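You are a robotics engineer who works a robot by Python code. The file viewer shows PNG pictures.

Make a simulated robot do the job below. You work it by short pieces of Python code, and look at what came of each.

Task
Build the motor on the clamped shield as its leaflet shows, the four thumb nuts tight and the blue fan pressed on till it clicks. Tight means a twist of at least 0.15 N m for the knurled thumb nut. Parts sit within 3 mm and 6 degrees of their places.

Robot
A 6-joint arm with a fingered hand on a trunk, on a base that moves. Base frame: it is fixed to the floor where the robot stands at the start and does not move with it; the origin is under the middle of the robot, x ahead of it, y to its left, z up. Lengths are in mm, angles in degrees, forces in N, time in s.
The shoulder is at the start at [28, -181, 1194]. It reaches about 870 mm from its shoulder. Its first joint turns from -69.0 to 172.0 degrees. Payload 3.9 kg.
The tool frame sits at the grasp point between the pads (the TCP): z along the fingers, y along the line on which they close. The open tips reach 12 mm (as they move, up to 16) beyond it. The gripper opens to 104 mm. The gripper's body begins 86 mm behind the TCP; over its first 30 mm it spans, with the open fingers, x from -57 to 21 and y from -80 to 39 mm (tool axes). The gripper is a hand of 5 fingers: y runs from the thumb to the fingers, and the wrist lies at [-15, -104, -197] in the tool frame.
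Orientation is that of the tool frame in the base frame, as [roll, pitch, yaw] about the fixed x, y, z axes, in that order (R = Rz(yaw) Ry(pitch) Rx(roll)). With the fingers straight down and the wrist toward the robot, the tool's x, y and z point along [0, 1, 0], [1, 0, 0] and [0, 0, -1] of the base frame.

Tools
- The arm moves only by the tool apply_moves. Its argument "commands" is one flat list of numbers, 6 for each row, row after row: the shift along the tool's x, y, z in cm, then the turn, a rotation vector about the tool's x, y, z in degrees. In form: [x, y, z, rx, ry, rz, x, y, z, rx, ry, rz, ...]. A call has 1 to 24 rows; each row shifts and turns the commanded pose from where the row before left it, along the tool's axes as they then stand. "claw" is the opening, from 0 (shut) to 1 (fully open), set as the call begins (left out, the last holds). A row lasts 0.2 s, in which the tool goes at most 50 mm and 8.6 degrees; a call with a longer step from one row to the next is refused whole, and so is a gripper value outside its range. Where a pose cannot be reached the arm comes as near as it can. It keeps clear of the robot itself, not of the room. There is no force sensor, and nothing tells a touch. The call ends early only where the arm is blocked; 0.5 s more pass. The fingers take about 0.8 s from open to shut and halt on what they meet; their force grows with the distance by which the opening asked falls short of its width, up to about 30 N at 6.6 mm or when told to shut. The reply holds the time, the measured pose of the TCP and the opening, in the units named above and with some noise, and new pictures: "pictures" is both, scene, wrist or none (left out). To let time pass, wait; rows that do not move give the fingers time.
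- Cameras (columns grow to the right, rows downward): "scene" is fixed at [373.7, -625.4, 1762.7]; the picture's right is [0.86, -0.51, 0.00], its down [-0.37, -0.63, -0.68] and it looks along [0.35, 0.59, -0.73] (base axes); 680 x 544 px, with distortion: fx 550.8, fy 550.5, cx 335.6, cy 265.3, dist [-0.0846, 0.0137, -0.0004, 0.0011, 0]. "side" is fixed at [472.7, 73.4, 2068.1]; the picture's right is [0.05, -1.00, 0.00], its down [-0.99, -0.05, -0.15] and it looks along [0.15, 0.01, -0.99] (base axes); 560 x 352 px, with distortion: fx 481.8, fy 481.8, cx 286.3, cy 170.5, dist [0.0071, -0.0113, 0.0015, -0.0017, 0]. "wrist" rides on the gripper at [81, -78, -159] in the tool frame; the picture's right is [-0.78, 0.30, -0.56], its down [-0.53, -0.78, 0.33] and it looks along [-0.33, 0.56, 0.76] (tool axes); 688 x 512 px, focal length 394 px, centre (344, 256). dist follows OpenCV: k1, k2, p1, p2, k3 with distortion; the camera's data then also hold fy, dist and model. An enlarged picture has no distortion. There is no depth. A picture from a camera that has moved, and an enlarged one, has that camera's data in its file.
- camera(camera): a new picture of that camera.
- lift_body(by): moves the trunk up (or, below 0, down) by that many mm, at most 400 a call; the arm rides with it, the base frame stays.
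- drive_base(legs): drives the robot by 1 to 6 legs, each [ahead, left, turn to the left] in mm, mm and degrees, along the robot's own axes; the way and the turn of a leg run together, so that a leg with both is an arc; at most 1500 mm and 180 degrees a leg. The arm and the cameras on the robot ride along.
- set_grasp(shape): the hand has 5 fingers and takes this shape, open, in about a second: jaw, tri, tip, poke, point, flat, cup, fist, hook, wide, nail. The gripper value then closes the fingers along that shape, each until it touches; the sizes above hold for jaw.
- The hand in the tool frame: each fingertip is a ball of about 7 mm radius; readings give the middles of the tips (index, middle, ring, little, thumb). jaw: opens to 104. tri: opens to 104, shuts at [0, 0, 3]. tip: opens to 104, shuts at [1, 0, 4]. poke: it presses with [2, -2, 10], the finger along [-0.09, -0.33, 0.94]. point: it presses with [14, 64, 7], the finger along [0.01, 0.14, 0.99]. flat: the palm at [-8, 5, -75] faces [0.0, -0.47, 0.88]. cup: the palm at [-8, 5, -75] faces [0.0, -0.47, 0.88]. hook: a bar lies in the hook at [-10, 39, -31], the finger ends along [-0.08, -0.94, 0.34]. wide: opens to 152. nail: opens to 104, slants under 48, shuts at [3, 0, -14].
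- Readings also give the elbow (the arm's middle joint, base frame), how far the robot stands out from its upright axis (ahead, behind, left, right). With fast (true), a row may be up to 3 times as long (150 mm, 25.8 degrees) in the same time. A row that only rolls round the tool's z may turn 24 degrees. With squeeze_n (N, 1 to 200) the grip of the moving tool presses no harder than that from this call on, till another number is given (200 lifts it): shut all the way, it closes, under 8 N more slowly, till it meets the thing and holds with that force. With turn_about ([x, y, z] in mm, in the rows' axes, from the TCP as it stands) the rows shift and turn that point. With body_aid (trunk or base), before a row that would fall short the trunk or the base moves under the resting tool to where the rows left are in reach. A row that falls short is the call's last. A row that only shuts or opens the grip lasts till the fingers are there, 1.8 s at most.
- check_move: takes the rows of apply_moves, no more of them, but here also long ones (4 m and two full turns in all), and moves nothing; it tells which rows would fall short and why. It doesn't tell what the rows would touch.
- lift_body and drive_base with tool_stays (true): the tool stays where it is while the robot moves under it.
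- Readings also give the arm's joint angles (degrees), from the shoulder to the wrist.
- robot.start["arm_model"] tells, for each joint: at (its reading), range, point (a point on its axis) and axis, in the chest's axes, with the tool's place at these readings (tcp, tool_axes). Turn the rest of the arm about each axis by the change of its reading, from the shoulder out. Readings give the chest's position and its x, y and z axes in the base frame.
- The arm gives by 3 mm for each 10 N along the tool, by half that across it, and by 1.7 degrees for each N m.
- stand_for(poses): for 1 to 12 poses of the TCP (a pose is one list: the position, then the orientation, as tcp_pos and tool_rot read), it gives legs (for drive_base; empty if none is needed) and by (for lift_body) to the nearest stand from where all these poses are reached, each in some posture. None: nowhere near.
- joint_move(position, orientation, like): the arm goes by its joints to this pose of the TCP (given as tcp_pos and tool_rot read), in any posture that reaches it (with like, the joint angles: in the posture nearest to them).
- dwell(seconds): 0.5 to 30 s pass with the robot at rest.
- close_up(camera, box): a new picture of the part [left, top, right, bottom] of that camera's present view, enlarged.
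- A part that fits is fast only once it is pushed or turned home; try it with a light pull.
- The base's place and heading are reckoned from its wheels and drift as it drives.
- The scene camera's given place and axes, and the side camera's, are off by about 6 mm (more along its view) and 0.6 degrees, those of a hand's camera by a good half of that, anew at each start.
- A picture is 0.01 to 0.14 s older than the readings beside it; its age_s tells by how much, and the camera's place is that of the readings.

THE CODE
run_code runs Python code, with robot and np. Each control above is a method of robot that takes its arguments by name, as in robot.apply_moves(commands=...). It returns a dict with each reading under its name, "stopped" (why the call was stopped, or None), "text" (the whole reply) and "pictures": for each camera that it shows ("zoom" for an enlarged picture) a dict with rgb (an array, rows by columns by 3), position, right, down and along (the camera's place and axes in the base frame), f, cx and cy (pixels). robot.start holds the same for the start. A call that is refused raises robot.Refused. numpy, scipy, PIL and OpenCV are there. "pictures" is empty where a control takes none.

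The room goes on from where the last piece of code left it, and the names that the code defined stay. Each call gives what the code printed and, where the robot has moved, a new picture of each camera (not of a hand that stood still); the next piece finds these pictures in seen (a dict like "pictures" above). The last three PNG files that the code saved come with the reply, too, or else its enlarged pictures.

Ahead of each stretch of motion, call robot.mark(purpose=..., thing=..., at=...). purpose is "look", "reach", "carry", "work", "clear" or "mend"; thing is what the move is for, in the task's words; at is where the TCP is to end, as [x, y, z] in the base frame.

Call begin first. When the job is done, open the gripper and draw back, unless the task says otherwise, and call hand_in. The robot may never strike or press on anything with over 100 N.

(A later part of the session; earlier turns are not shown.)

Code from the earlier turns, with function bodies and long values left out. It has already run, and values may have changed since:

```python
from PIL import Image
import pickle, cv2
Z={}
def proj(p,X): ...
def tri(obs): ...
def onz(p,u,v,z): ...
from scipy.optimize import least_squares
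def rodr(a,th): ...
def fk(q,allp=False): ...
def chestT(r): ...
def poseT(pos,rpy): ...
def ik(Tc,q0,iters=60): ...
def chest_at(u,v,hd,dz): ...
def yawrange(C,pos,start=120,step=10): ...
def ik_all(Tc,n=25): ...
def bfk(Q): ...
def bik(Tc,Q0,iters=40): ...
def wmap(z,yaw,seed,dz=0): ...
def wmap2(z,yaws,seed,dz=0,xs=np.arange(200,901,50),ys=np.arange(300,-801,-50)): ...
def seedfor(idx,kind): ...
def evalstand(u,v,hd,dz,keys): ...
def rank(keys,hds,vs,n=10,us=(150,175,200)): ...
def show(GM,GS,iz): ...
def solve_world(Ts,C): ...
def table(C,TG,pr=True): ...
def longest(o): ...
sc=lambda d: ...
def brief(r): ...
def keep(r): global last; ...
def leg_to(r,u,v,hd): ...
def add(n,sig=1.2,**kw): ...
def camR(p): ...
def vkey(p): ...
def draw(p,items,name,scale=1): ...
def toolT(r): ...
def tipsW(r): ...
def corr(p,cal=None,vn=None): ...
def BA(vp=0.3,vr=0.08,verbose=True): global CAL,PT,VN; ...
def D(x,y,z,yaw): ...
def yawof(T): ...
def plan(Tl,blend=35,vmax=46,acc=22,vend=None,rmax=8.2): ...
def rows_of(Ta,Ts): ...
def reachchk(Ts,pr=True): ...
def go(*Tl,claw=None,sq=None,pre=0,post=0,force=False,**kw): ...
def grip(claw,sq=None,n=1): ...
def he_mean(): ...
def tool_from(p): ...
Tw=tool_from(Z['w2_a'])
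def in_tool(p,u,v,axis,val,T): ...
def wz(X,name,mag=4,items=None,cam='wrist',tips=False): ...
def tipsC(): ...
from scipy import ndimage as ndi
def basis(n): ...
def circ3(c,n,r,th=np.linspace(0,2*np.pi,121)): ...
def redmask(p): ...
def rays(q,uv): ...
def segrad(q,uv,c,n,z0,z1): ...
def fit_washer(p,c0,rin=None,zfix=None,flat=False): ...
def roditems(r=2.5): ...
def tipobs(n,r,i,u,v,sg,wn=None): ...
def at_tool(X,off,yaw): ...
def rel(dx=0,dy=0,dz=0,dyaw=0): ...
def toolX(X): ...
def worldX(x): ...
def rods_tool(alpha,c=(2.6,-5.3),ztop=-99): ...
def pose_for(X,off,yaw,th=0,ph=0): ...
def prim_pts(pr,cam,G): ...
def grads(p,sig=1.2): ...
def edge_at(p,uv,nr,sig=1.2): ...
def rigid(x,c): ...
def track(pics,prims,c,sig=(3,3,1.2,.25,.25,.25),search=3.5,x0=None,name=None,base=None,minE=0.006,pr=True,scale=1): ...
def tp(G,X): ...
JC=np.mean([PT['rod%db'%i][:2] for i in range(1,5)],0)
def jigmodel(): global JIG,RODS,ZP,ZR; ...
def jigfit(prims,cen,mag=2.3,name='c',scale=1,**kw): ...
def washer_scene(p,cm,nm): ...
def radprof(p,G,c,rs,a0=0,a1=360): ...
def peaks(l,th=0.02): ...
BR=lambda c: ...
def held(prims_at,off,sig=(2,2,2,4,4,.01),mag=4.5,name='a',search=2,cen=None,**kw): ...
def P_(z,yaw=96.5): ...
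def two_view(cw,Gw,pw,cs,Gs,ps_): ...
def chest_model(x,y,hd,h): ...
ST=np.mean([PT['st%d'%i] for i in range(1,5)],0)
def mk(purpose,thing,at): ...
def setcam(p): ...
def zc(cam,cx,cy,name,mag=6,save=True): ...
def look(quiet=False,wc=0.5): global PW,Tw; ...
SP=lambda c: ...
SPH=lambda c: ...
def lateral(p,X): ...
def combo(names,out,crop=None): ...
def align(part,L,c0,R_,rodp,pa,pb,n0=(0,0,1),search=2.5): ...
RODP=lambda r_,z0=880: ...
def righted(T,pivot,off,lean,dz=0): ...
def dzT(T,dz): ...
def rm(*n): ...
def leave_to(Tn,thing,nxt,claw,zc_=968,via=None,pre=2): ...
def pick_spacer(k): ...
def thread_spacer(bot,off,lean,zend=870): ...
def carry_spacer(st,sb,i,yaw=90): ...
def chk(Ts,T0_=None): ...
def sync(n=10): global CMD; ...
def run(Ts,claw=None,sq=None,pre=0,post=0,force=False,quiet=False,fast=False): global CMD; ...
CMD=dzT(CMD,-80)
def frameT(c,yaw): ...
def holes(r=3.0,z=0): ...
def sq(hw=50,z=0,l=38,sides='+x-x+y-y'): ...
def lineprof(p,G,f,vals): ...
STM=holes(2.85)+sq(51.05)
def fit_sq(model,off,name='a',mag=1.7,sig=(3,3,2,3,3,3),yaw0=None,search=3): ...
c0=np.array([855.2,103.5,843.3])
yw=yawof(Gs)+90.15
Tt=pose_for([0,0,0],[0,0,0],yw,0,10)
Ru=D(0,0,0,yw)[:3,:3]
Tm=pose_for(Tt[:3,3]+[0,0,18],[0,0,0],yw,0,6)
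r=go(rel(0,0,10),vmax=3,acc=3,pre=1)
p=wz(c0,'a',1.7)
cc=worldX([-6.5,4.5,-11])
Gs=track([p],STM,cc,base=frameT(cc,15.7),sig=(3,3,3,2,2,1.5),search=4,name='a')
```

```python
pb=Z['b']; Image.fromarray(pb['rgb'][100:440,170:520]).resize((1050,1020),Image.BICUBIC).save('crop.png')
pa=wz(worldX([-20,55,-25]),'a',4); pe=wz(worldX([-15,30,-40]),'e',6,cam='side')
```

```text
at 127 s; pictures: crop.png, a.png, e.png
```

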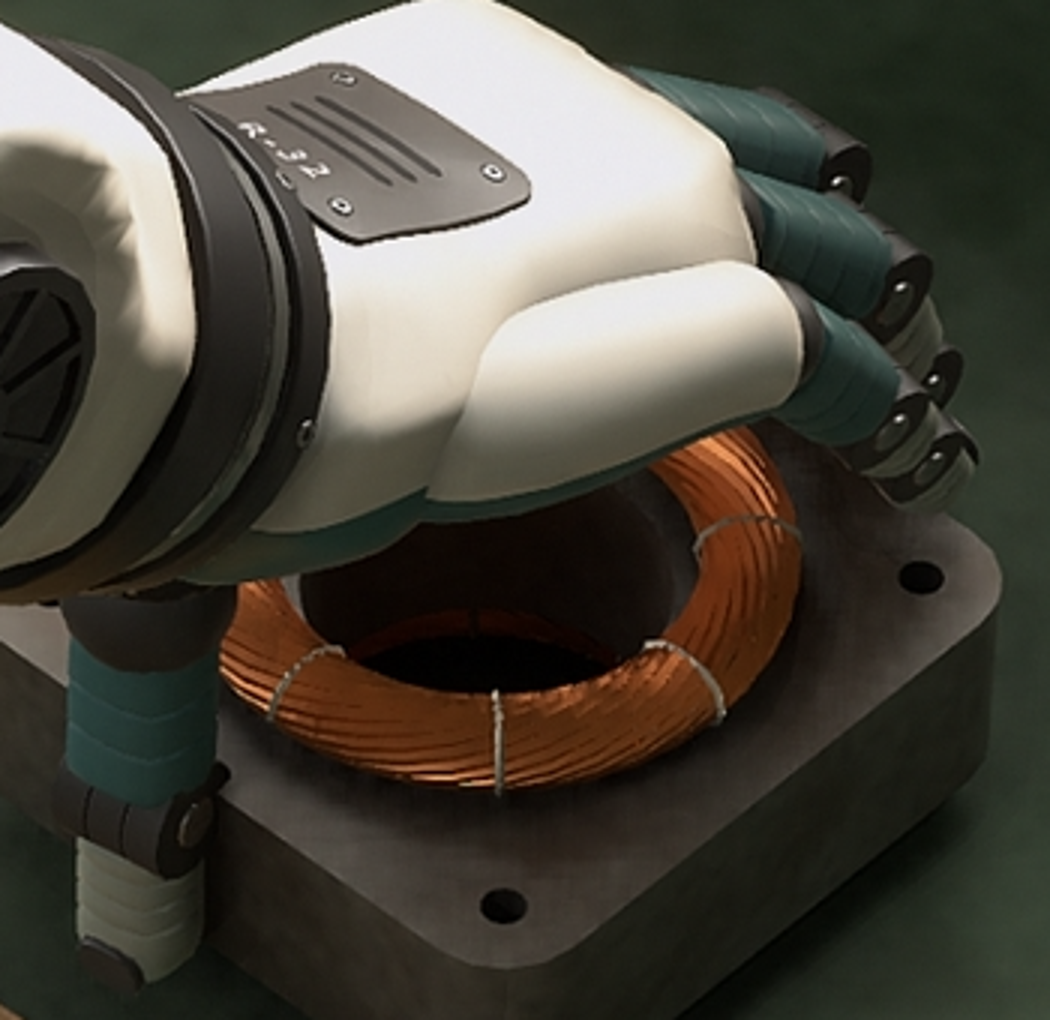

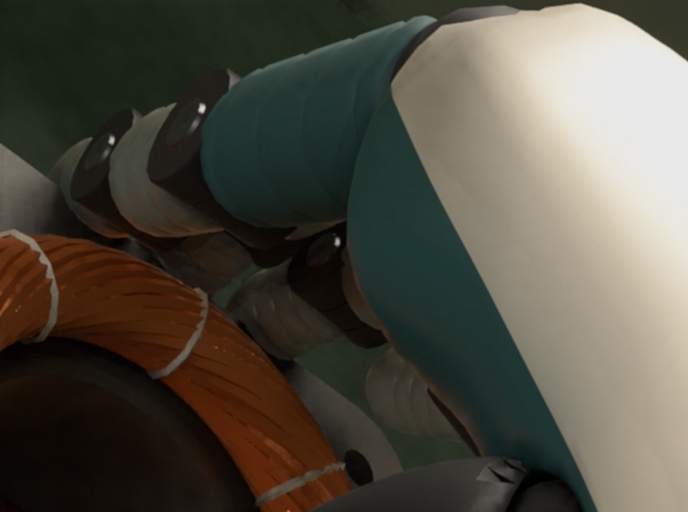

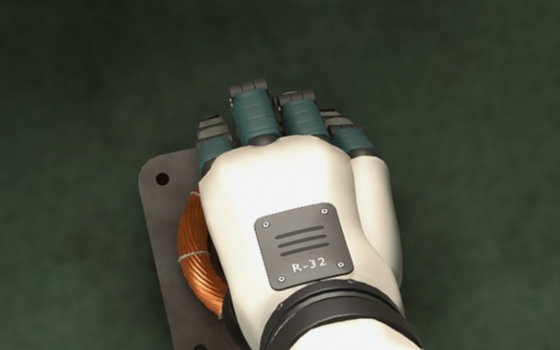

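```python
Gi=np.linalg.inv(Gs)
def stf(xt): v=tp(Gi,worldX(xt)); return np.array([v[1],v[0],v[2]]).round(1)   # (sideways, outward, up) from the stator's top centre
for nm,(u,v),xs in [('little PIP',(895,430),(-53,-55)),('little DIP',(928,470),(-51,-53)),('ring PIP',(897,302),(-35,-37)),('ring DIP',(932,385),(-35,-36)),('middle PIP',(838,190),(-16,-18)),('thumb IP',(197,826),(-9,-11))]:
    for x in xs: t_=in_tool(pb,170+u/3,100+v/3,0,x,Tw); print(nm,t_.round(1),stf(t_))
for i,t_ in enumerate(last['fingertips']): print('tip',i,stf(t_))
```

```text
little PIP [-53.   35.7 -50.6] [-46.8  25.1  43.7]
little PIP [-55.   33.7 -54.3] [-48.8  22.5  47.1]
little DIP [-51.   42.9 -32.8] [-44.5  35.3  27.6]
little DIP [-53.   40.9 -36.6] [-46.6  32.6  30.9]
ring PIP [-35.   56.6 -41.2] [-28.4  47.   38.3]
ring PIP [-37.   54.6 -44.9] [-30.4  44.4  41.6]
ring DIP [-35.   61.4 -18.5] [-28.2  55.8  16.8]
ring DIP [-36.   60.4 -20.4] [-29.2  54.5  18.5]
middle PIP [-16.   67.1 -39.3] [-9.2 57.4 38.4]
middle PIP [-18.   65.1 -42.8] [-11.3  54.8  41.5]
thumb IP [ -9.  -52.1 -24.6] [ -3.9 -57.4   2.8]
thumb IP [-11.  -53.6 -28.2] [ -5.9 -59.5   6. ]
tip 0 [12.2 57.5 -3.4]
tip 1 [-4.3 56.2 -5.4]
tip 2 [-20.8  57.2  -2.2]
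tip 3 [-36.7  45.1  12.1]
tip 4 [  6.5 -56.5 -24.8]
at 127 s; pictures: none, as the robot has not moved
```

```python
def torus_sil(q,c,Rm,rm_,n=720):
    th=np.linspace(0,2*np.pi,n); ph=np.linspace(0,2*np.pi,60); P=np.array([[c[0]+(Rm+rm_*np.cos(b))*np.cos(a),c[1]+(Rm+rm_*np.cos(b))*np.sin(a),c[2]+rm_*np.sin(b)] for a in th[::4] for b in ph if c[2]+rm_*np.sin(b)>843.2])
    return proj(q,P)
def coppermask(p):
    im=cv2.GaussianBlur(p['rgb'].astype(np.float32),(0,0),1.0); return (im[...,0]>1.55*im[...,1])&(im[...,0]>60)
p0=Z['sc_stator']; q=corr(p0); m=coppermask(p0); m[:, :225]=False; m[325:]=False
m=ndi.binary_closing(m,iterations=3); lab,k=ndi.label(m); m=lab==np.argmax(np.bincount(lab.ravel())[1:])+1
hull=cv2.convexHull(np.argwhere(m)[:,::-1].astype(np.int32))[:,0]+0.5
ang=np.linspace(0,2*np.pi,24,endpoint=False); dirs=np.c_[np.cos(ang),np.sin(ang)]; sup=(hull@dirs.T).max(0)
hc=np.mean([onz(q,*uv,843.3) for uv in [(329,146),(481.5,243),(345,354),(192,251)]],0)
f=lambda x:((torus_sil(q,[hc[0],hc[1],843.3+x[2]],x[0],x[1])@dirs.T).max(0)-sup)
sol=least_squares(f,[33,7,3],diff_step=0.02); print('major, minor, centre over top',sol.x,np.abs(sol.fun).mean())
```

```text
major, minor, centre over top [36.93  3.38  5.87] 0.46664224095521706
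at 127 s; pictures: none, as the robot has not moved
```

```python
mk('mend','stator',[ST[0],ST[1],830])
r=go(rel(0,0,-9.5),vmax=4,acc=3)
T=pose_for(CMD[:3,3]+[0,0,44],[0,0,0],105.2,0,8)
r=go(T,claw=0.80,pre=2,vmax=25,acc=12)
r=keep(robot.set_grasp(shape='tri')); r=keep(robot.dwell(seconds=0.5)); print(r['fingertips'],r['gripper_width']); look()
c0=np.array([851.5,103.5,843.3]); p=wz(c0,'a',1.9); Gs=track([p],STM,c0,base=frameT(c0,15.2),sig=(3,3,.3,.2,.2,1.5),search=3,name='a'); Ru=D(0,0,0,yawof(Gs)+90)[:3,:3]
print(Gs[:3,3],yawof(Gs),Ru.T@(Gs[:3,3]-Tw[:3,3]))
```

```text
t 128.3 n 4 pos [848.7, 107.6, 830.6] rot [169.4, -0.2, 106.1] w 98.4 dev [1.6 0.5 2.5] m 55 sv 64
t 131.3 n 6 pos [847.9, 108.4, 871.5] rot [172.2, -0.1, 105.2] w 122.2 dev [ 0.8  1.3 -0.6] m 54 sv 63
[[8.7, 57.6, 3.6], [-9.2, 59.9, 4.4], [-25.4, -7.1, -54.6], [-36.3, -8.2, -60.9], [-0.1, -58.7, 2.2]] 97.9
   read-cmd [ 0.5  2.  -1.4] rot [0.11 0.31 0.09]
   fit [-1.56 -1.28  0.22  0.03 -0.15  0.53] sd [0.14 0.08 0.23 0.15 0.14 0.09] pts 169 / 288 mad 0.057
[849.94 102.22 843.52] 15.730814752352101 [-6.32  0.91 27.88]
at 133 s; pictures: scene, wrist, side, a.png
```

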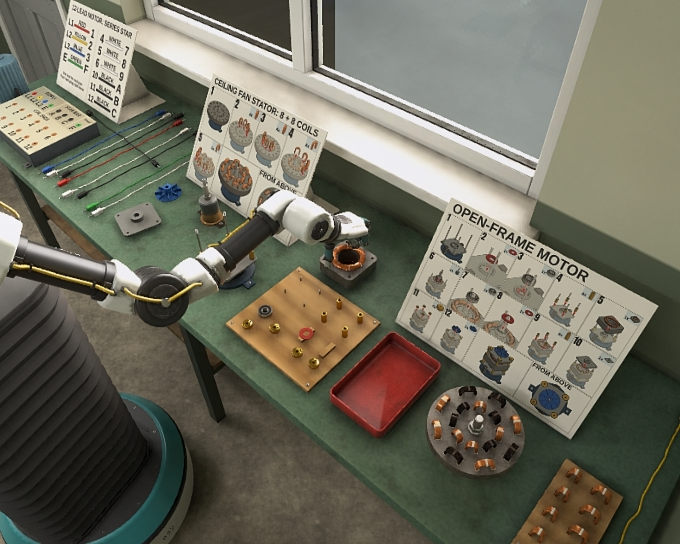

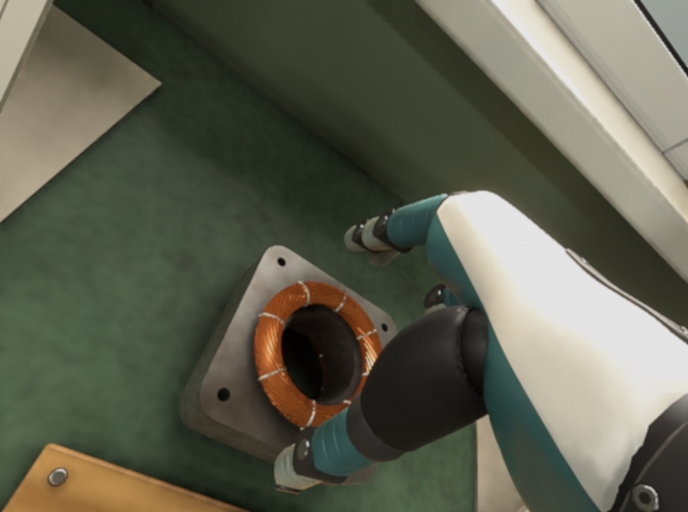

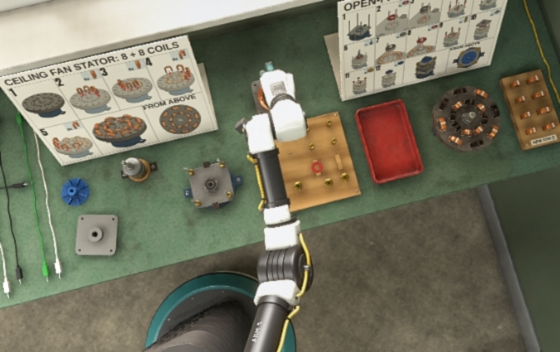

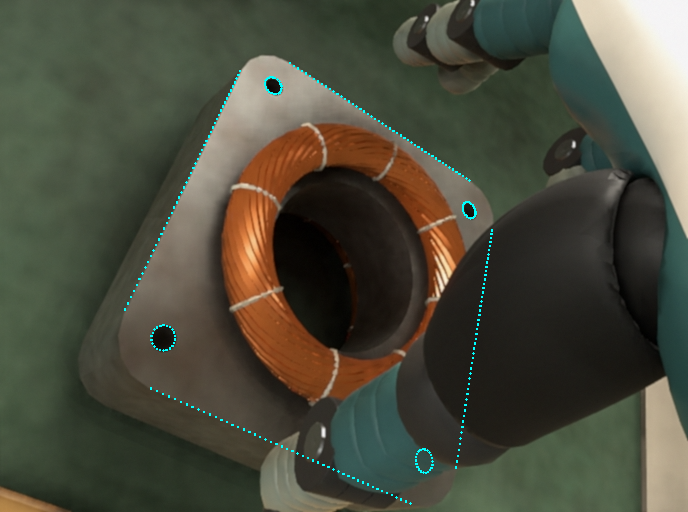

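```python
yw=yawof(Gs)+90; bias=Tw[:3,3]-CMD[:3,3]
def sp_(yw_,h): return pose_for(Gs[:3,3]-bias-Ru@np.array([-0.4,yw_,-h]),[0,0,0],yw,0,8)
Ts=plan([CMD,sp_(2.3,-14),sp_(2.3,-4.5)],vmax=10,acc=7,vend=5,blend=5)+[sp_(-0.8,-3.5)]+plan([sp_(-0.8,-3.5),sp_(-0.8,14)],vmax=5,acc=4)
r=run(Ts,claw=1.0); print(r['fingertips']); look(wc=0.2)
p=wz(c0,'a',1.7); G1=track([p],STM,c0,base=Gs,sig=(3,3,2,.5,.5,1.5),search=3,name='a'); print(Ru.T@(G1[:3,3]-Tw[:3,3]))
wz(ST+[0,0,10],'b',6,cam='scene');
```

```text
t 135.2 n 10 pos [849.8, 103.1, 832.6] rot [171.9, 0.1, 105.8] w 101.9 dev [-0.6  1.3  2.4] m 53 sv 62
[[8.5, 60.0, 1.9], [-9.2, 59.9, 4.4], [-24.6, -7.5, -55.5], [-36.1, -8.4, -62.6], [-0.6, -64.3, -1.2]]
   read-cmd [-0.4  0.8  2.3] rot [-0.07 -0.05  0.03]
   fit [ 0.17  0.16 -1.27  0.04  0.1  -0.02] sd [0.17 0.09 0.24 0.17 0.16 0.1 ] pts 176 / 285 mad 0.055
[ -0.13   0.05 -10.2 ]
at 135 s; pictures: scene, wrist, side, a.png, b.png
```

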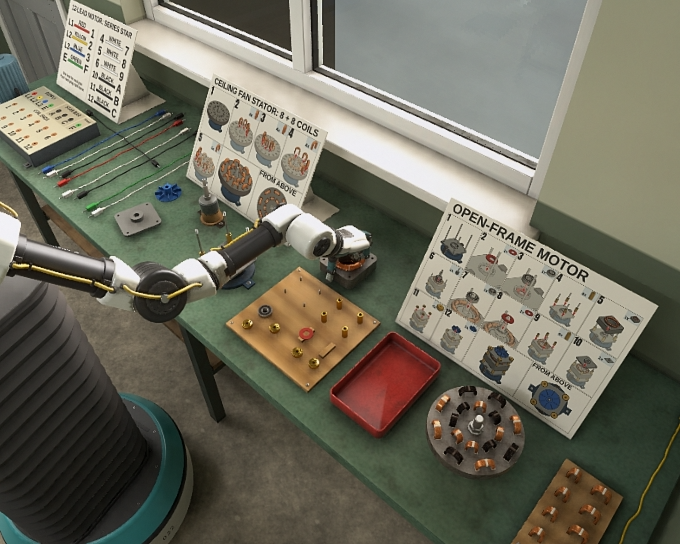

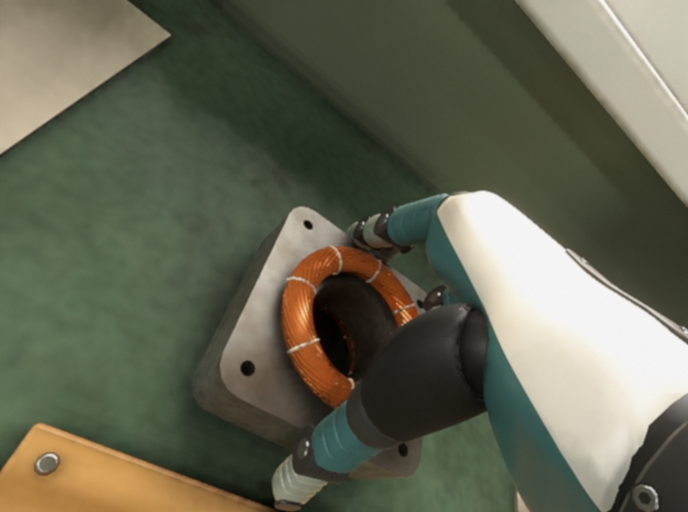

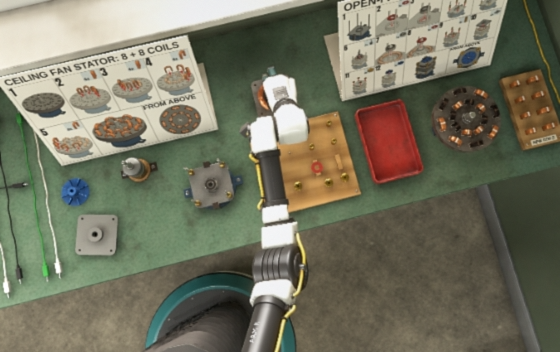

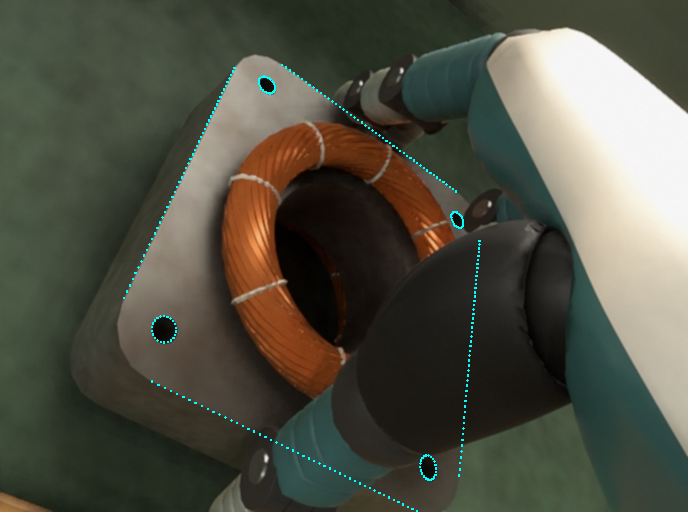

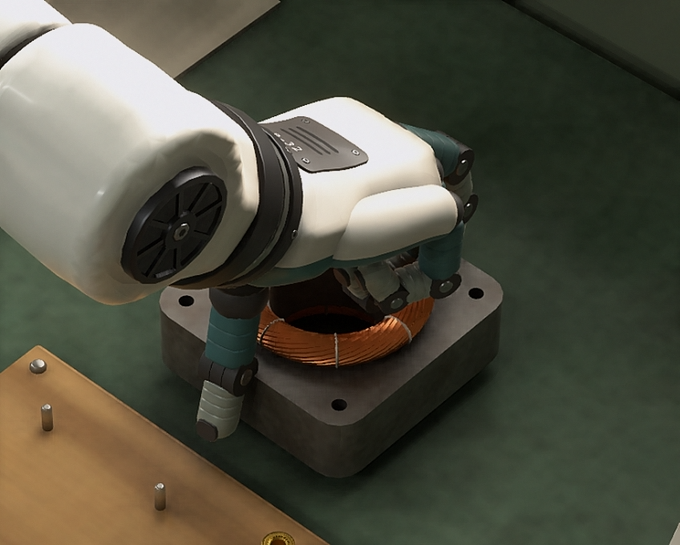

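```python
r=run([sp_(0.8,14),sp_(1.8,14.5),sp_(1.8,15.5)],post=1); print(r['fingertips']); look(wc=0.2)
p=wz(c0,'a',1.7); G1=track([p],STM,c0,base=Gs,sig=(3,3,2,.5,.5,1.5),search=3); print(Ru.T@(G1[:3,3]-Tw[:3,3]))
r=grip(0,200,n=3); print(r['fingertips']); look(wc=0.2)
p=wz(c0,'a',1.7); G1=track([p],STM,c0,base=Gs,sig=(3,3,2,.5,.5,1.5),search=3,name='a'); print(Ru.T@(G1[:3,3]-Tw[:3,3]))
Gi=np.linalg.inv(G1); print([stf(t_).tolist() for t_ in last['fingertips']])
wz(ST+[0,0,10],'b',6,cam='scene');
```

```text
t 136.6 n 4 pos [848.8, 102.0, 832.5] rot [171.7, 0.1, 105.7] w 103.7 dev [0.9 0.9 3.8] m 52 sv 60
[[9.0, 61.3, 2.0], [-9.2, 59.2, 4.0], [-24.6, -7.5, -55.5], [-36.1, -8.4, -62.6], [0.2, -60.0, 0.6]]
   read-cmd [0.8 1.1 3.7] rot [-0.03 -0.34 -0.01]
   fit [-0.23 -0.31 -1.02 -0.02  0.04 -0.05] sd [0.19 0.09 0.26 0.17 0.17 0.1 ] pts 162 / 285 mad 0.052
[ -0.4    1.18 -10.8 ]
t 137.7 n 3 pos [848.3, 102.5, 832.4] rot [171.9, 0.1, 105.6] w 96.0 dev [0.4 1.4 3.7] m 53 sv 61
   tips [[9.2, 60.2, 1.8], [-9.3, 58.6, 4.1], [-0.4, -54.4, 2.8]]
[[9.2, 60.2, 1.8], [-9.3, 58.6, 4.1], [-25.8, -7.3, -62.1], [-36.1, -6.5, -67.2], [-0.4, -54.4, 2.8]]
   read-cmd [0.2 1.2 3.8] rot [-0.05 -0.2  -0.09]
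   fit [ 0.11  0.11 -1.29  0.03  0.05 -0.06] sd [0.23 0.09 0.34 0.18 0.21 0.1 ] pts 146 / 286 mad 0.065
[ -0.33   2.05 -10.45]
[[9.5, 57.8, -3.8], [-9.0, 56.5, -6.3], [-25.3, -18.0, 50.1], [-35.6, -18.0, 55.3], [-0.1, -55.5, -20.9]]
at 138 s; pictures: scene, wrist, side, a.png, b.png
```

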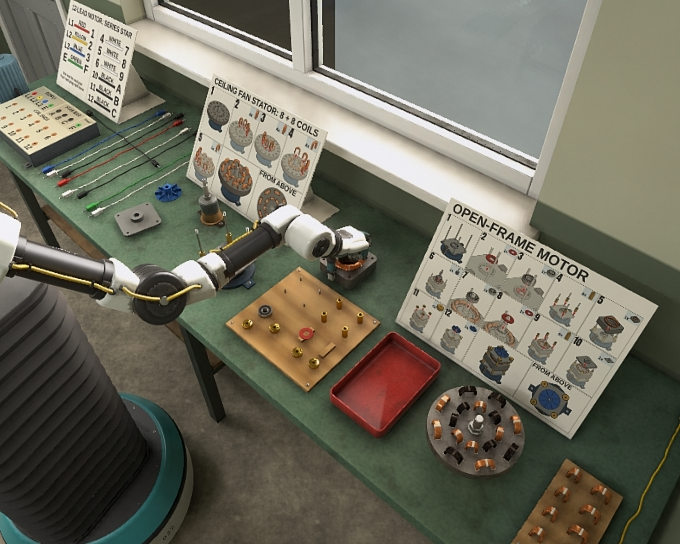

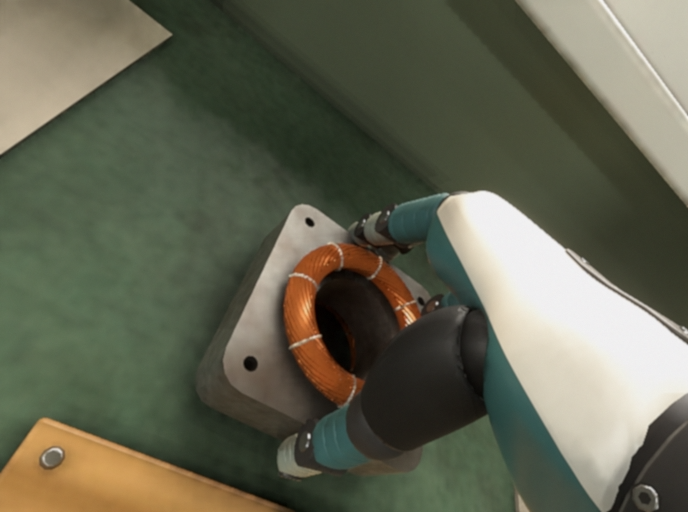

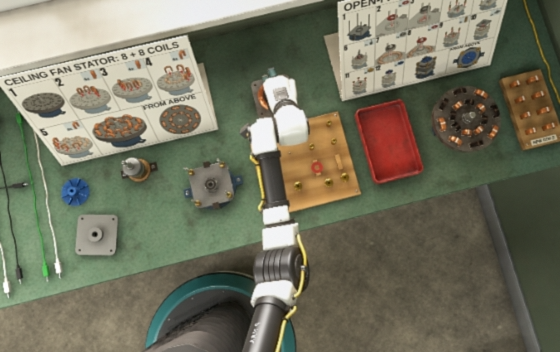

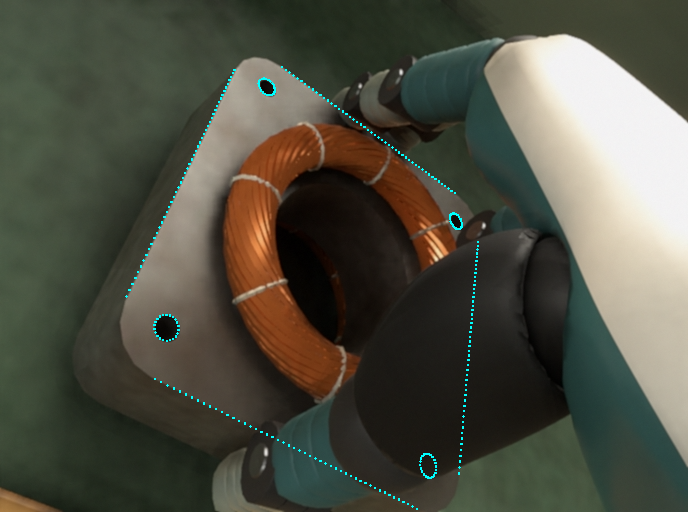

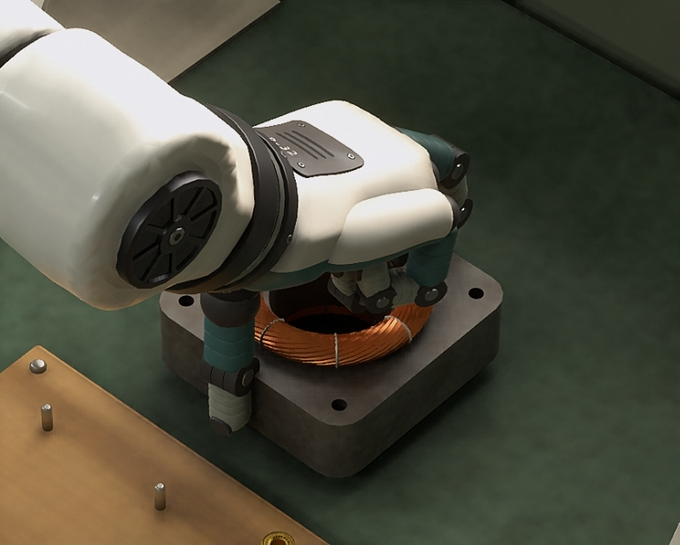

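```python
mk('carry','stator',[*JC,890])
def stmeas(name=None):
    global G1,Gi
    look(wc=0); cc=Tw[:3,3]+Ru@np.array(SO); p=wz(cc,'a',1.7); G1=track([p],STM,cc,base=frameT(cc,yawof(Tw)-90),sig=(3,3,3,2,2,1.5),search=3,name=name,pr=False); Gi=np.linalg.inv(G1)
    print('   stator',G1[:3,3],'yaw',round(yawof(G1),2),'lean',np.degrees(G1[:2,2]),'in tool',toolX(G1[:3,3]),'tips',[stf(last['fingertips'][i]).tolist() for i in (0,1,4)])
SO=[-0.3,2,-10]
r=go(rel(0,0,16),vmax=4,acc=3); stmeas()
r=keep(robot.dwell(seconds=1.5)); print(r['tcp_pos']); stmeas('a'); wz(ST+[0,0,10],'b',6,cam='scene');
```

```text
t 139.2 n 5 pos [848.7, 101.5, 836.6] rot [172.4, -0.1, 105.7] w 96.4 dev [ 0.8  0.4 -8.1] m 53 sv 62
   read-cmd [ 0.9  1.  -8.2] rot [ 0.06  0.42 -0.05]
   stator [850.25 102.31 844.92] yaw 15.83 lean [0.05 1.2 ] in tool [-0.23  2.56 -8.12] tips [[9.4, 57.4, -2.7], [-8.3, 55.5, -4.3], [0.4, -54.9, -18.7]]
[849.9, 101.2, 838.8]
   read-cmd [ 1.7  0.5 -6.2] rot [ 0.07  0.23 -0.04]
   stator [851.3  101.93 845.63] yaw 15.22 lean [0.2  2.39] in tool [-0.12  2.72 -6.8 ] tips [[10.0, 56.1, -0.9], [-8.1, 56.1, -3.2], [2.0, -56.2, -18.3]]
at 141 s; pictures: scene, wrist, side, a.png, b.png
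```

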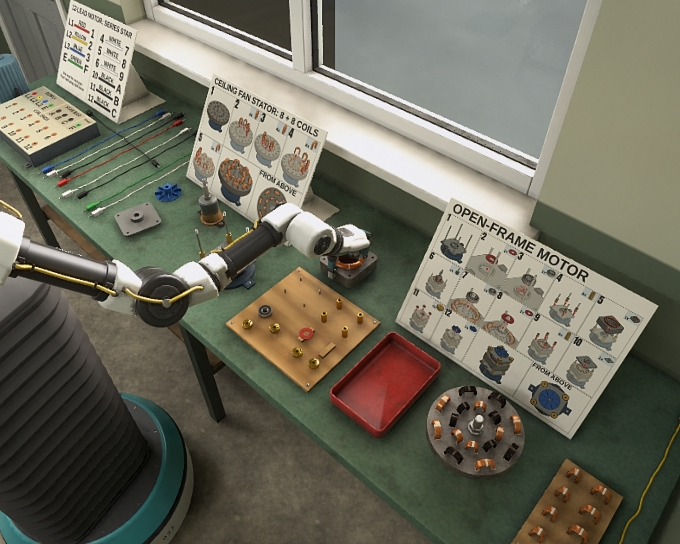

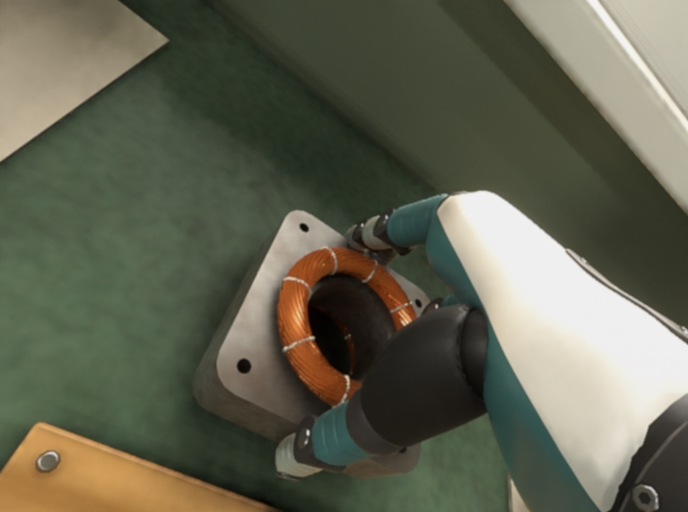

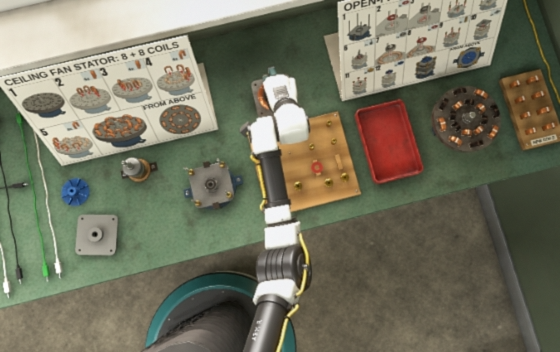

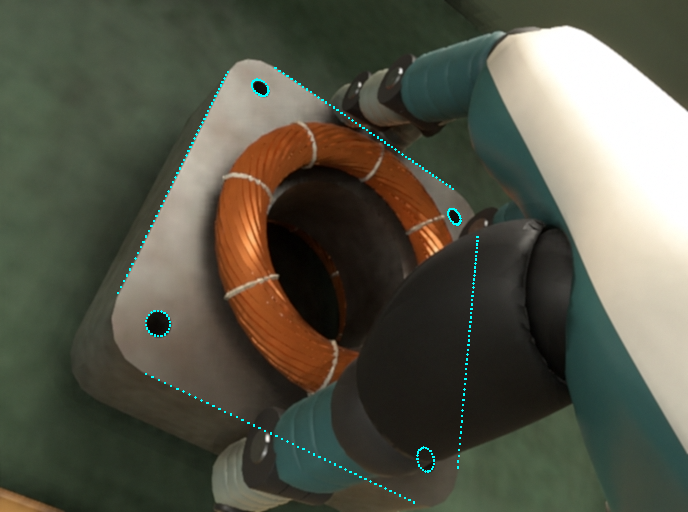

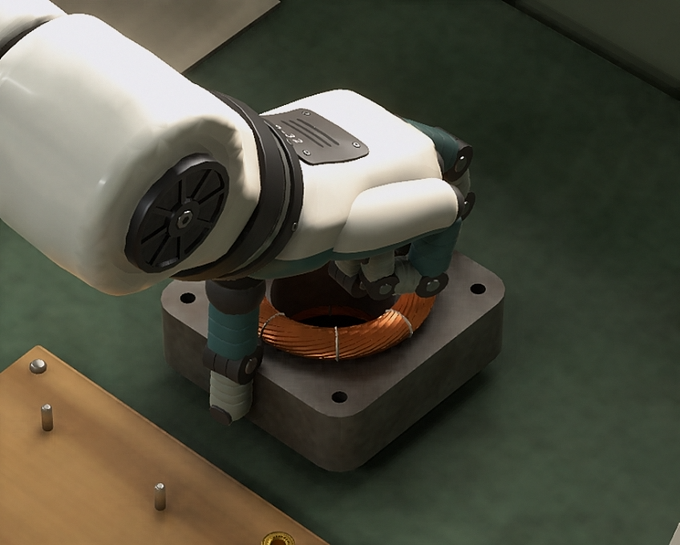

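```python
mk('mend','stator',[ST[0],ST[1],830])
r=go(rel(0,0,-8),vmax=4,acc=3)
T=pose_for(CMD[:3,3]+[-2,6,26],[0,0,0],105.6,6,6)
r=go(rel(0,0,14),T,claw=1.0,pre=2,vmax=20,acc=10,blend=6)
r=keep(robot.set_grasp(shape='wide')); print(r['fingertips'],r['gripper_width']); look()
c0=np.array([850.5,102.3,843.3]); p=wz(c0,'a',1.9); Gs=track([p],STM,c0,base=frameT(c0,15.5),sig=(3,3,.3,.2,.2,1.5),search=3,name='a'); Ru=D(0,0,0,yawof(Gs)+90)[:3,:3]
print(Gs[:3,3],yawof(Gs),Ru.T@(Gs[:3,3]-Tw[:3,3]))
tips=np.array([[5.2,60.1,2.0],[-11.2,58.2,3.6],[-27.7,59.5,0.5],[-43.4,48,-15.3],[1.3,-56.0,2.7],[-43.5,44,-33],[-45,37,-51],[1,-53,-22]])
for th,ph in ((8,6),(8,4),(6,6)):
    R_=Ru.T@pose_for([0,0,0],[0,0,0],yawof(Gs)+90,th,ph)[:3,:3]; X=tips@R_.T; X[:,2]*=-1
    cen=np.array([-11,(X[1,1]-5.4+X[4,1]+4.6)/2,X[1,2]+15]); print(th,ph,cen); print((X-cen).round(1).tolist())
```

```text
t 141.5 n 3 pos [849.5, 101.7, 836.5] rot [171.6, -0.2, 105.7] w 98.9 dev [ 1.6  0.6 -0.2] m 55 sv 66
t 144.2 n 5 pos [845.5, 109.0, 862.1] rot [174.1, 6.1, 105.2] w 97.2 dev [-0.4  1.9 -0.6] m 53 sv 65
[[6.0, 82.7, -12.7], [-10.8, 82.2, -12.0], [-27.9, 78.2, -12.8], [-47.2, 67.9, -27.6], [-0.9, -83.4, -13.7]] 150.1
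   read-cmd [-0.8  1.9 -0. ] rot [-0.01  0.07 -0.03]
   fit [ 0.14 -1.38  0.42 -0.03 -0.23 -0.32] sd [0.14 0.09 0.22 0.14 0.13 0.1 ] pts 181 / 288 mad 0.075
[850.64 100.92 843.72] 15.176385657886916 [-8.28  3.15 18.99]
8 6 [-11.     0.99  19.07]
[[16.3, 59.0, -15.5], [-0.2, 57.2, -15.0], [-16.1, 58.0, -9.5], [-29.5, 44.8, 7.0], [11.5, -56.4, -27.7], [-27.2, 39.0, 24.1], [-26.2, 30.2, 41.3], [14.7, -56.0, -3.1]]
8 4 [-11.     0.89  17.05]
[[16.2, 59.2, -15.6], [-0.3, 57.4, -15.0], [-16.2, 58.4, -9.6], [-29.6, 45.7, 7.4], [11.6, -56.6, -23.8], [-27.3, 40.5, 24.7], [-26.3, 32.3, 42.2], [14.8, -55.3, 0.9]]
6 6 [-11.     1.    18.68]
[[16.3, 59.0, -14.9], [-0.2, 57.2, -15.0], [-16.3, 58.1, -10.1], [-30.3, 44.9, 6.0], [11.7, -56.4, -27.3], [-28.6, 39.1, 23.1], [-28.2, 30.2, 40.3], [14.0, -56.0, -2.6]]
at 145 s; pictures: scene, wrist, side, a.png
```

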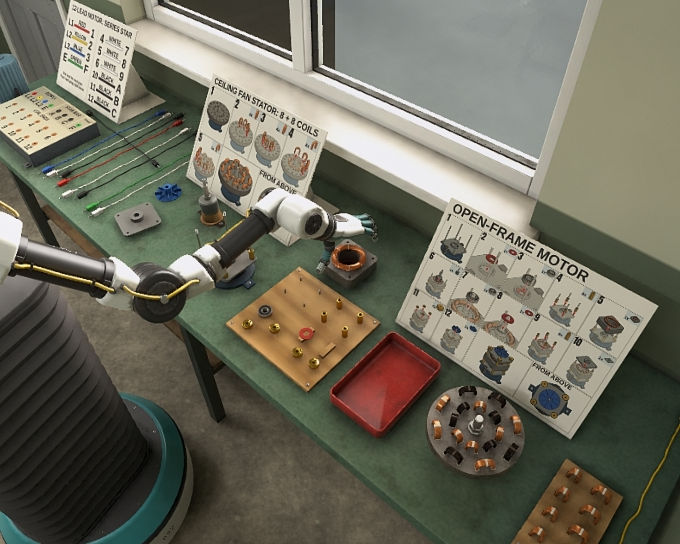

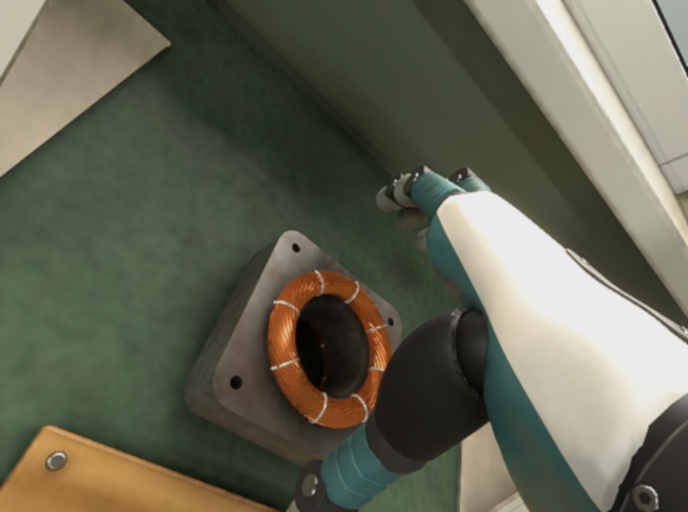

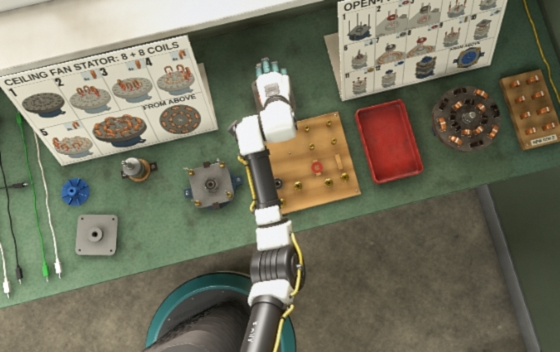

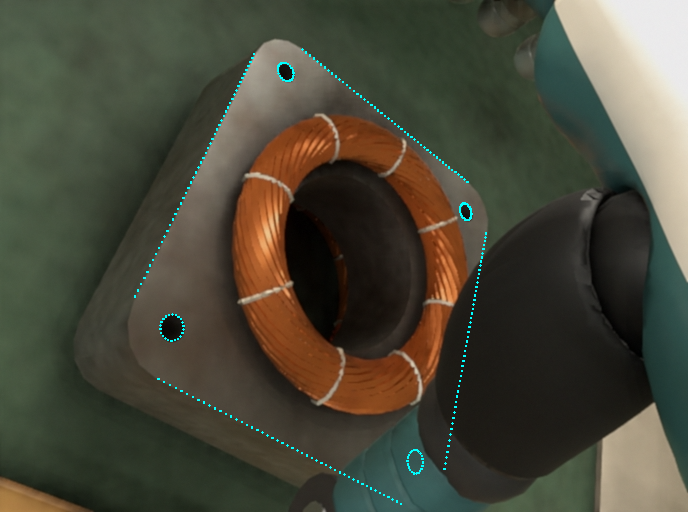

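```python
yw=yawof(Gs)+90; TH,PH=10,5.5
R_=Ru.T@pose_for([0,0,0],[0,0,0],yw,TH,PH)[:3,:3]; X=tips@R_.T; X[:,2]*=-1
cen=np.array([-8.5,(X[1,1]-5.4+X[4,1]+4.6)/2+0.7,X[1,2]+16]); print(cen); print((X-cen).round(1).tolist())
bias=Tw[:3,3]-CMD[:3,3]
Tt=pose_for(Gs[:3,3]-bias-Ru@(cen*[1,1,-1]),[0,0,0],yw,TH,PH)
r=go(dzT(Tt,22),Tt,claw=0.82,vmax=16,acc=10,vend=6,blend=8); print(r['fingertips']); SO=cen*[1,1,-1]; stmeas()
r=run([dzT(Tt,-0.7),dzT(Tt,-1.6),dzT(Tt,-2.2)],claw=0.58,sq=200,post=3); print(r['fingertips']); stmeas('a'); print([stf(t_).tolist() for t_ in last['fingertips']])
wz(ST+[0,0,10],'b',6,cam='scene');
```

```text
[-8.5   1.65 19.96]
[[13.8, 58.4, -17.1], [-2.7, 56.5, -16.0], [-18.4, 57.4, -10.0], [-31.2, 44.3, 7.1], [8.8, -57.1, -28.2], [-28.3, 38.6, 24.1], [-26.7, 29.9, 41.4], [12.9, -56.5, -3.6]]
t 146.8 n 5 pos [847.5, 109.7, 822.7] rot [174.4, 10.0, 104.8] w 125.6 dev [ 0.3  2.  -1.1] m 50 sv 73
[[5.7, 68.1, -3.3], [-10.9, 69.1, -3.9], [-28.6, 70.0, -6.2], [-44.3, 67.2, -26.4], [-0.6, -69.6, -4.0]]
   read-cmd [ 0.2  2.  -0.4] rot [ 0.03 -0.06  0.1 ]
   stator [851.11 102.08 843.56] yaw 15.21 lean [0.03 0.07] in tool [-11.74   3.35 -18.21] tips [[15.2, 66.0, -11.3], [-1.0, 66.8, -7.8], [7.8, -71.1, -22.9]]
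t 148.7 n 6 pos [846.5, 108.8, 825.4] rot [173.5, 9.6, 104.9] w 97.9 dev [-0.7  1.1  3.8] m 50 sv 73
[[4.4, 62.8, 1.1], [-10.4, 57.5, 3.9], [-28.2, 59.0, -0.4], [-40.9, 46.8, -13.8], [0.1, -56.7, 1.6]]
   read-cmd [-0.5  1.6  3.7] rot [ 0.61 -0.78  0.41]
   stator [850.55 101.99 843.08] yaw 14.61 lean [ 0.03 -0.07] in tool [-10.9    3.58 -15.94] tips [[13.7, 60.7, -12.7], [-1.5, 55.8, -13.5], [6.4, -57.9, -25.7]]
[[13.7, 60.7, -12.7], [-1.5, 55.8, -13.5], [-18.3, 56.9, -6.1], [-28.9, 43.4, 7.8], [6.4, -57.9, -25.7]]
at 149 s; pictures: scene, wrist, side, a.png, b.png
```

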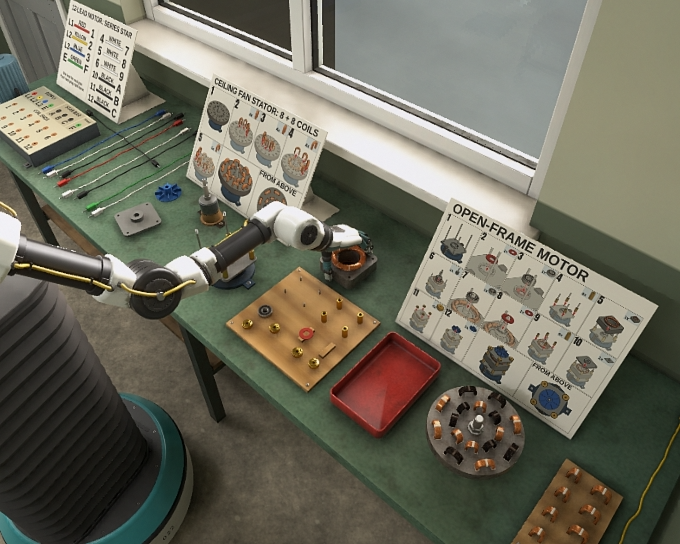

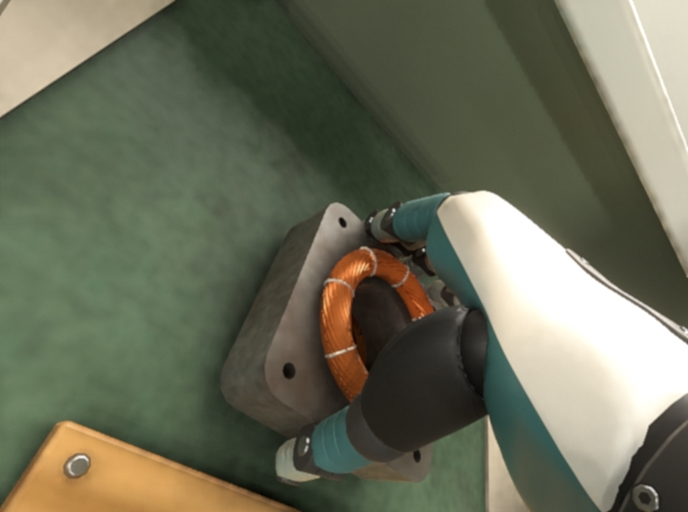

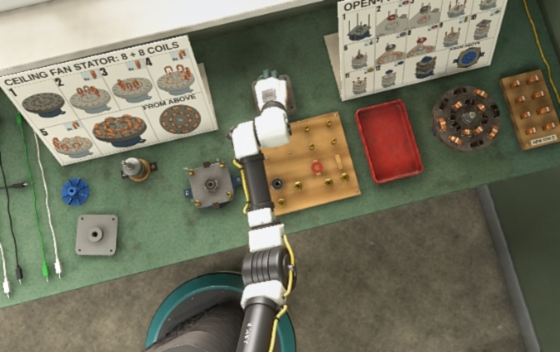

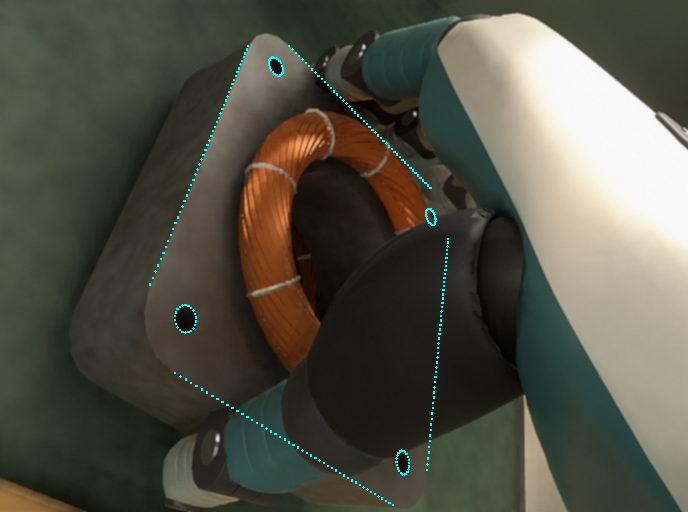

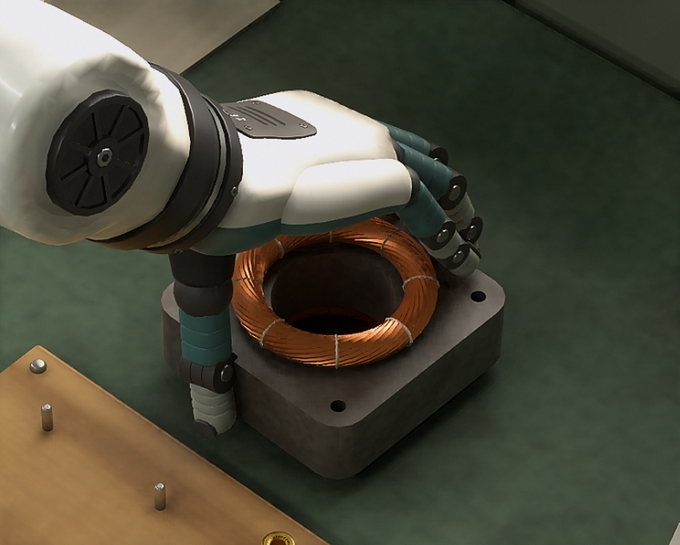

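```python
mk('carry','stator',[*JC,880])
SO=[-7.5,1.5,-16.5]
r=go(rel(0,0,17),vmax=4.5,acc=3); stmeas()
r=keep(robot.dwell(seconds=1.0)); print(r['tcp_pos'],r['fingertips']); stmeas('a'); wz(ST+[0,0,10],'b',6,cam='scene');
```

```text
t 150.2 n 5 pos [847.1, 107.7, 834.9] rot [174.1, 9.9, 104.7] w 98.5 dev [-0.1 -0.  -3.7] m 50 sv 72
   read-cmd [-0.4  0.2 -4.1] rot [ 0.23 -0.3   0.02]
   stator [849.76 103.04 851.79] yaw 15.78 lean [ 0.65 -1.26] in tool [ -8.36   3.27 -15.87] tips [[10.6, 59.4, -14.1], [-5.8, 55.9, -13.1], [4.9, -57.0, -25.9]]
[848.1, 107.7, 834.0] [[6.0, 60.8, 2.0], [-11.0, 57.6, 5.6], [-28.3, 56.1, 1.3], [-43.0, 49.2, -15.8], [-0.1, -56.9, 0.9]]
   read-cmd [ 0.4  0.9 -4.1] rot [ 0.26 -0.46 -0.1 ]
   stator [850.61 103.7  852.29] yaw 14.92 lean [ 1.56 -1.31] in tool [ -8.47   3.37 -16.37] tips [[11.3, 59.4, -13.6], [-6.1, 56.5, -14.1], [3.9, -57.6, -25.9]]
at 151 s; pictures: scene, wrist, side, a.png, b.png
```

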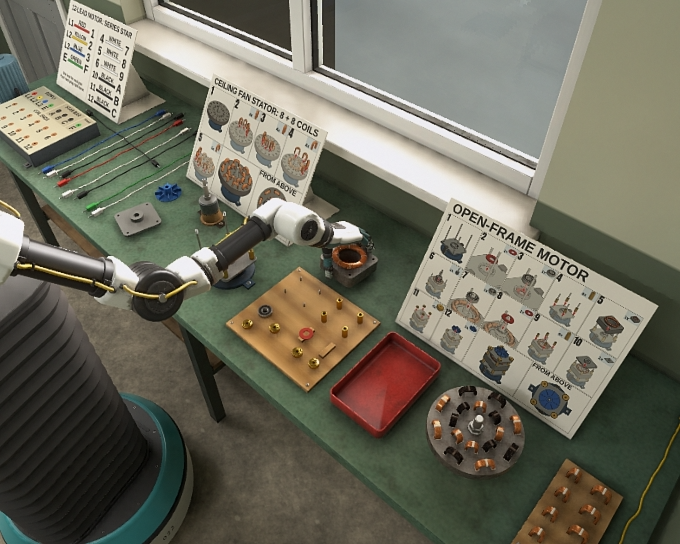

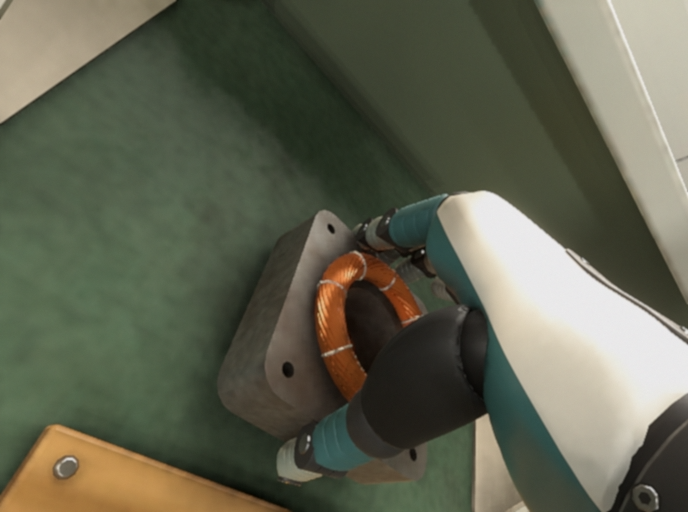

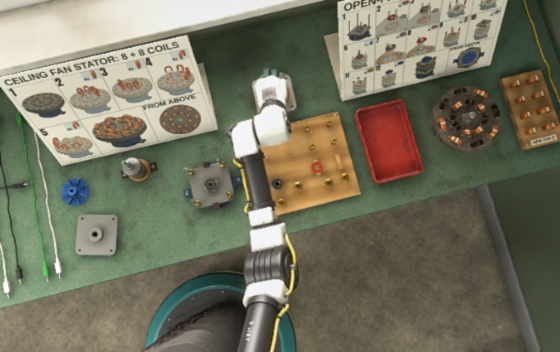

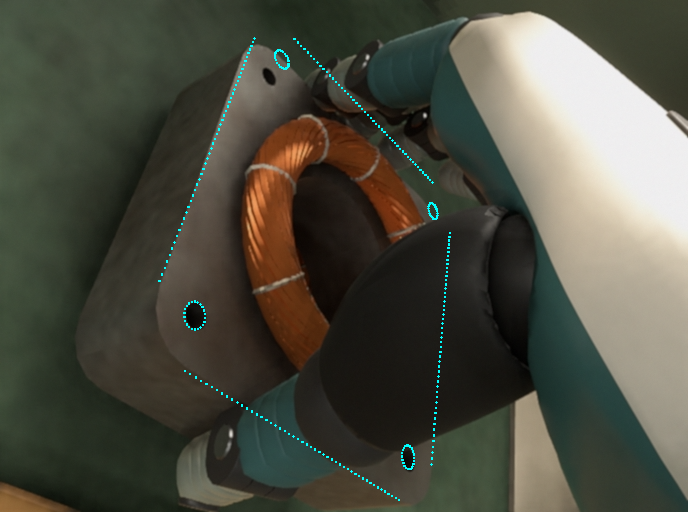

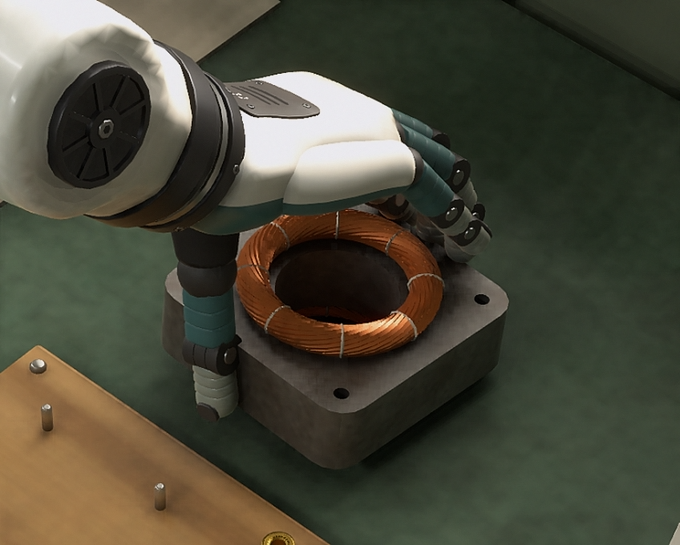

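```python
def pnp(obs,G0,sig=(5,5,5,8,8,3)):
    c=G0[:3,3]
    def f(x):
        G=rigid(x,c)@G0; return np.r_[np.concatenate([proj(corr(p,None,{}),tp(G,X))-[u,v] for p,X,u,v in obs]),x/np.array(sig)]
    sol=least_squares(f,np.zeros(6)); print('   pnp res',np.abs(sol.fun[:-6]).max().round(1)); return rigid(sol.x,c)@G0
pa,pb=Z['a'],Z['b']
G2=pnp([(pa,[40,40,0],268,76),(pa,[-40,40,0],195,315),(pa,[-40,-40,0],408,457)],G1)
G2=track([pa],STM,G2[:3,3],base=G2,sig=(2,2,2,2,2,1.5),search=0,name='a'); Gi=np.linalg.inv(G2)
print(G2[:3,3],yawof(G2),np.degrees(G2[:2,2]),[stf(t_).tolist() for t_ in last['fingertips']])
print('lowest winding point',min(tp(G2,[37*np.cos(a),37*np.sin(a),-42.5])[2] for a in np.linspace(0,6.28,40)))
```

```text
pnp res 0.1
   fit [-0.53 -0.12  0.46  0.16  0.13 -0.22] sd [0.22 0.18 0.25 0.15 0.15 0.11] pts 148 / 288 mad 0.075
[852.13 101.09 846.69] 13.977480186898248 [5.5  0.87] [[15.6, 58.7, -3.3], [-1.9, 56.1, -4.4], [-18.2, 53.7, 2.5], [-29.8, 43.4, 20.3], [6.4, -56.9, -24.7]]
lowest winding point 800.8024162066419
at 151 s; pictures: a.png
```

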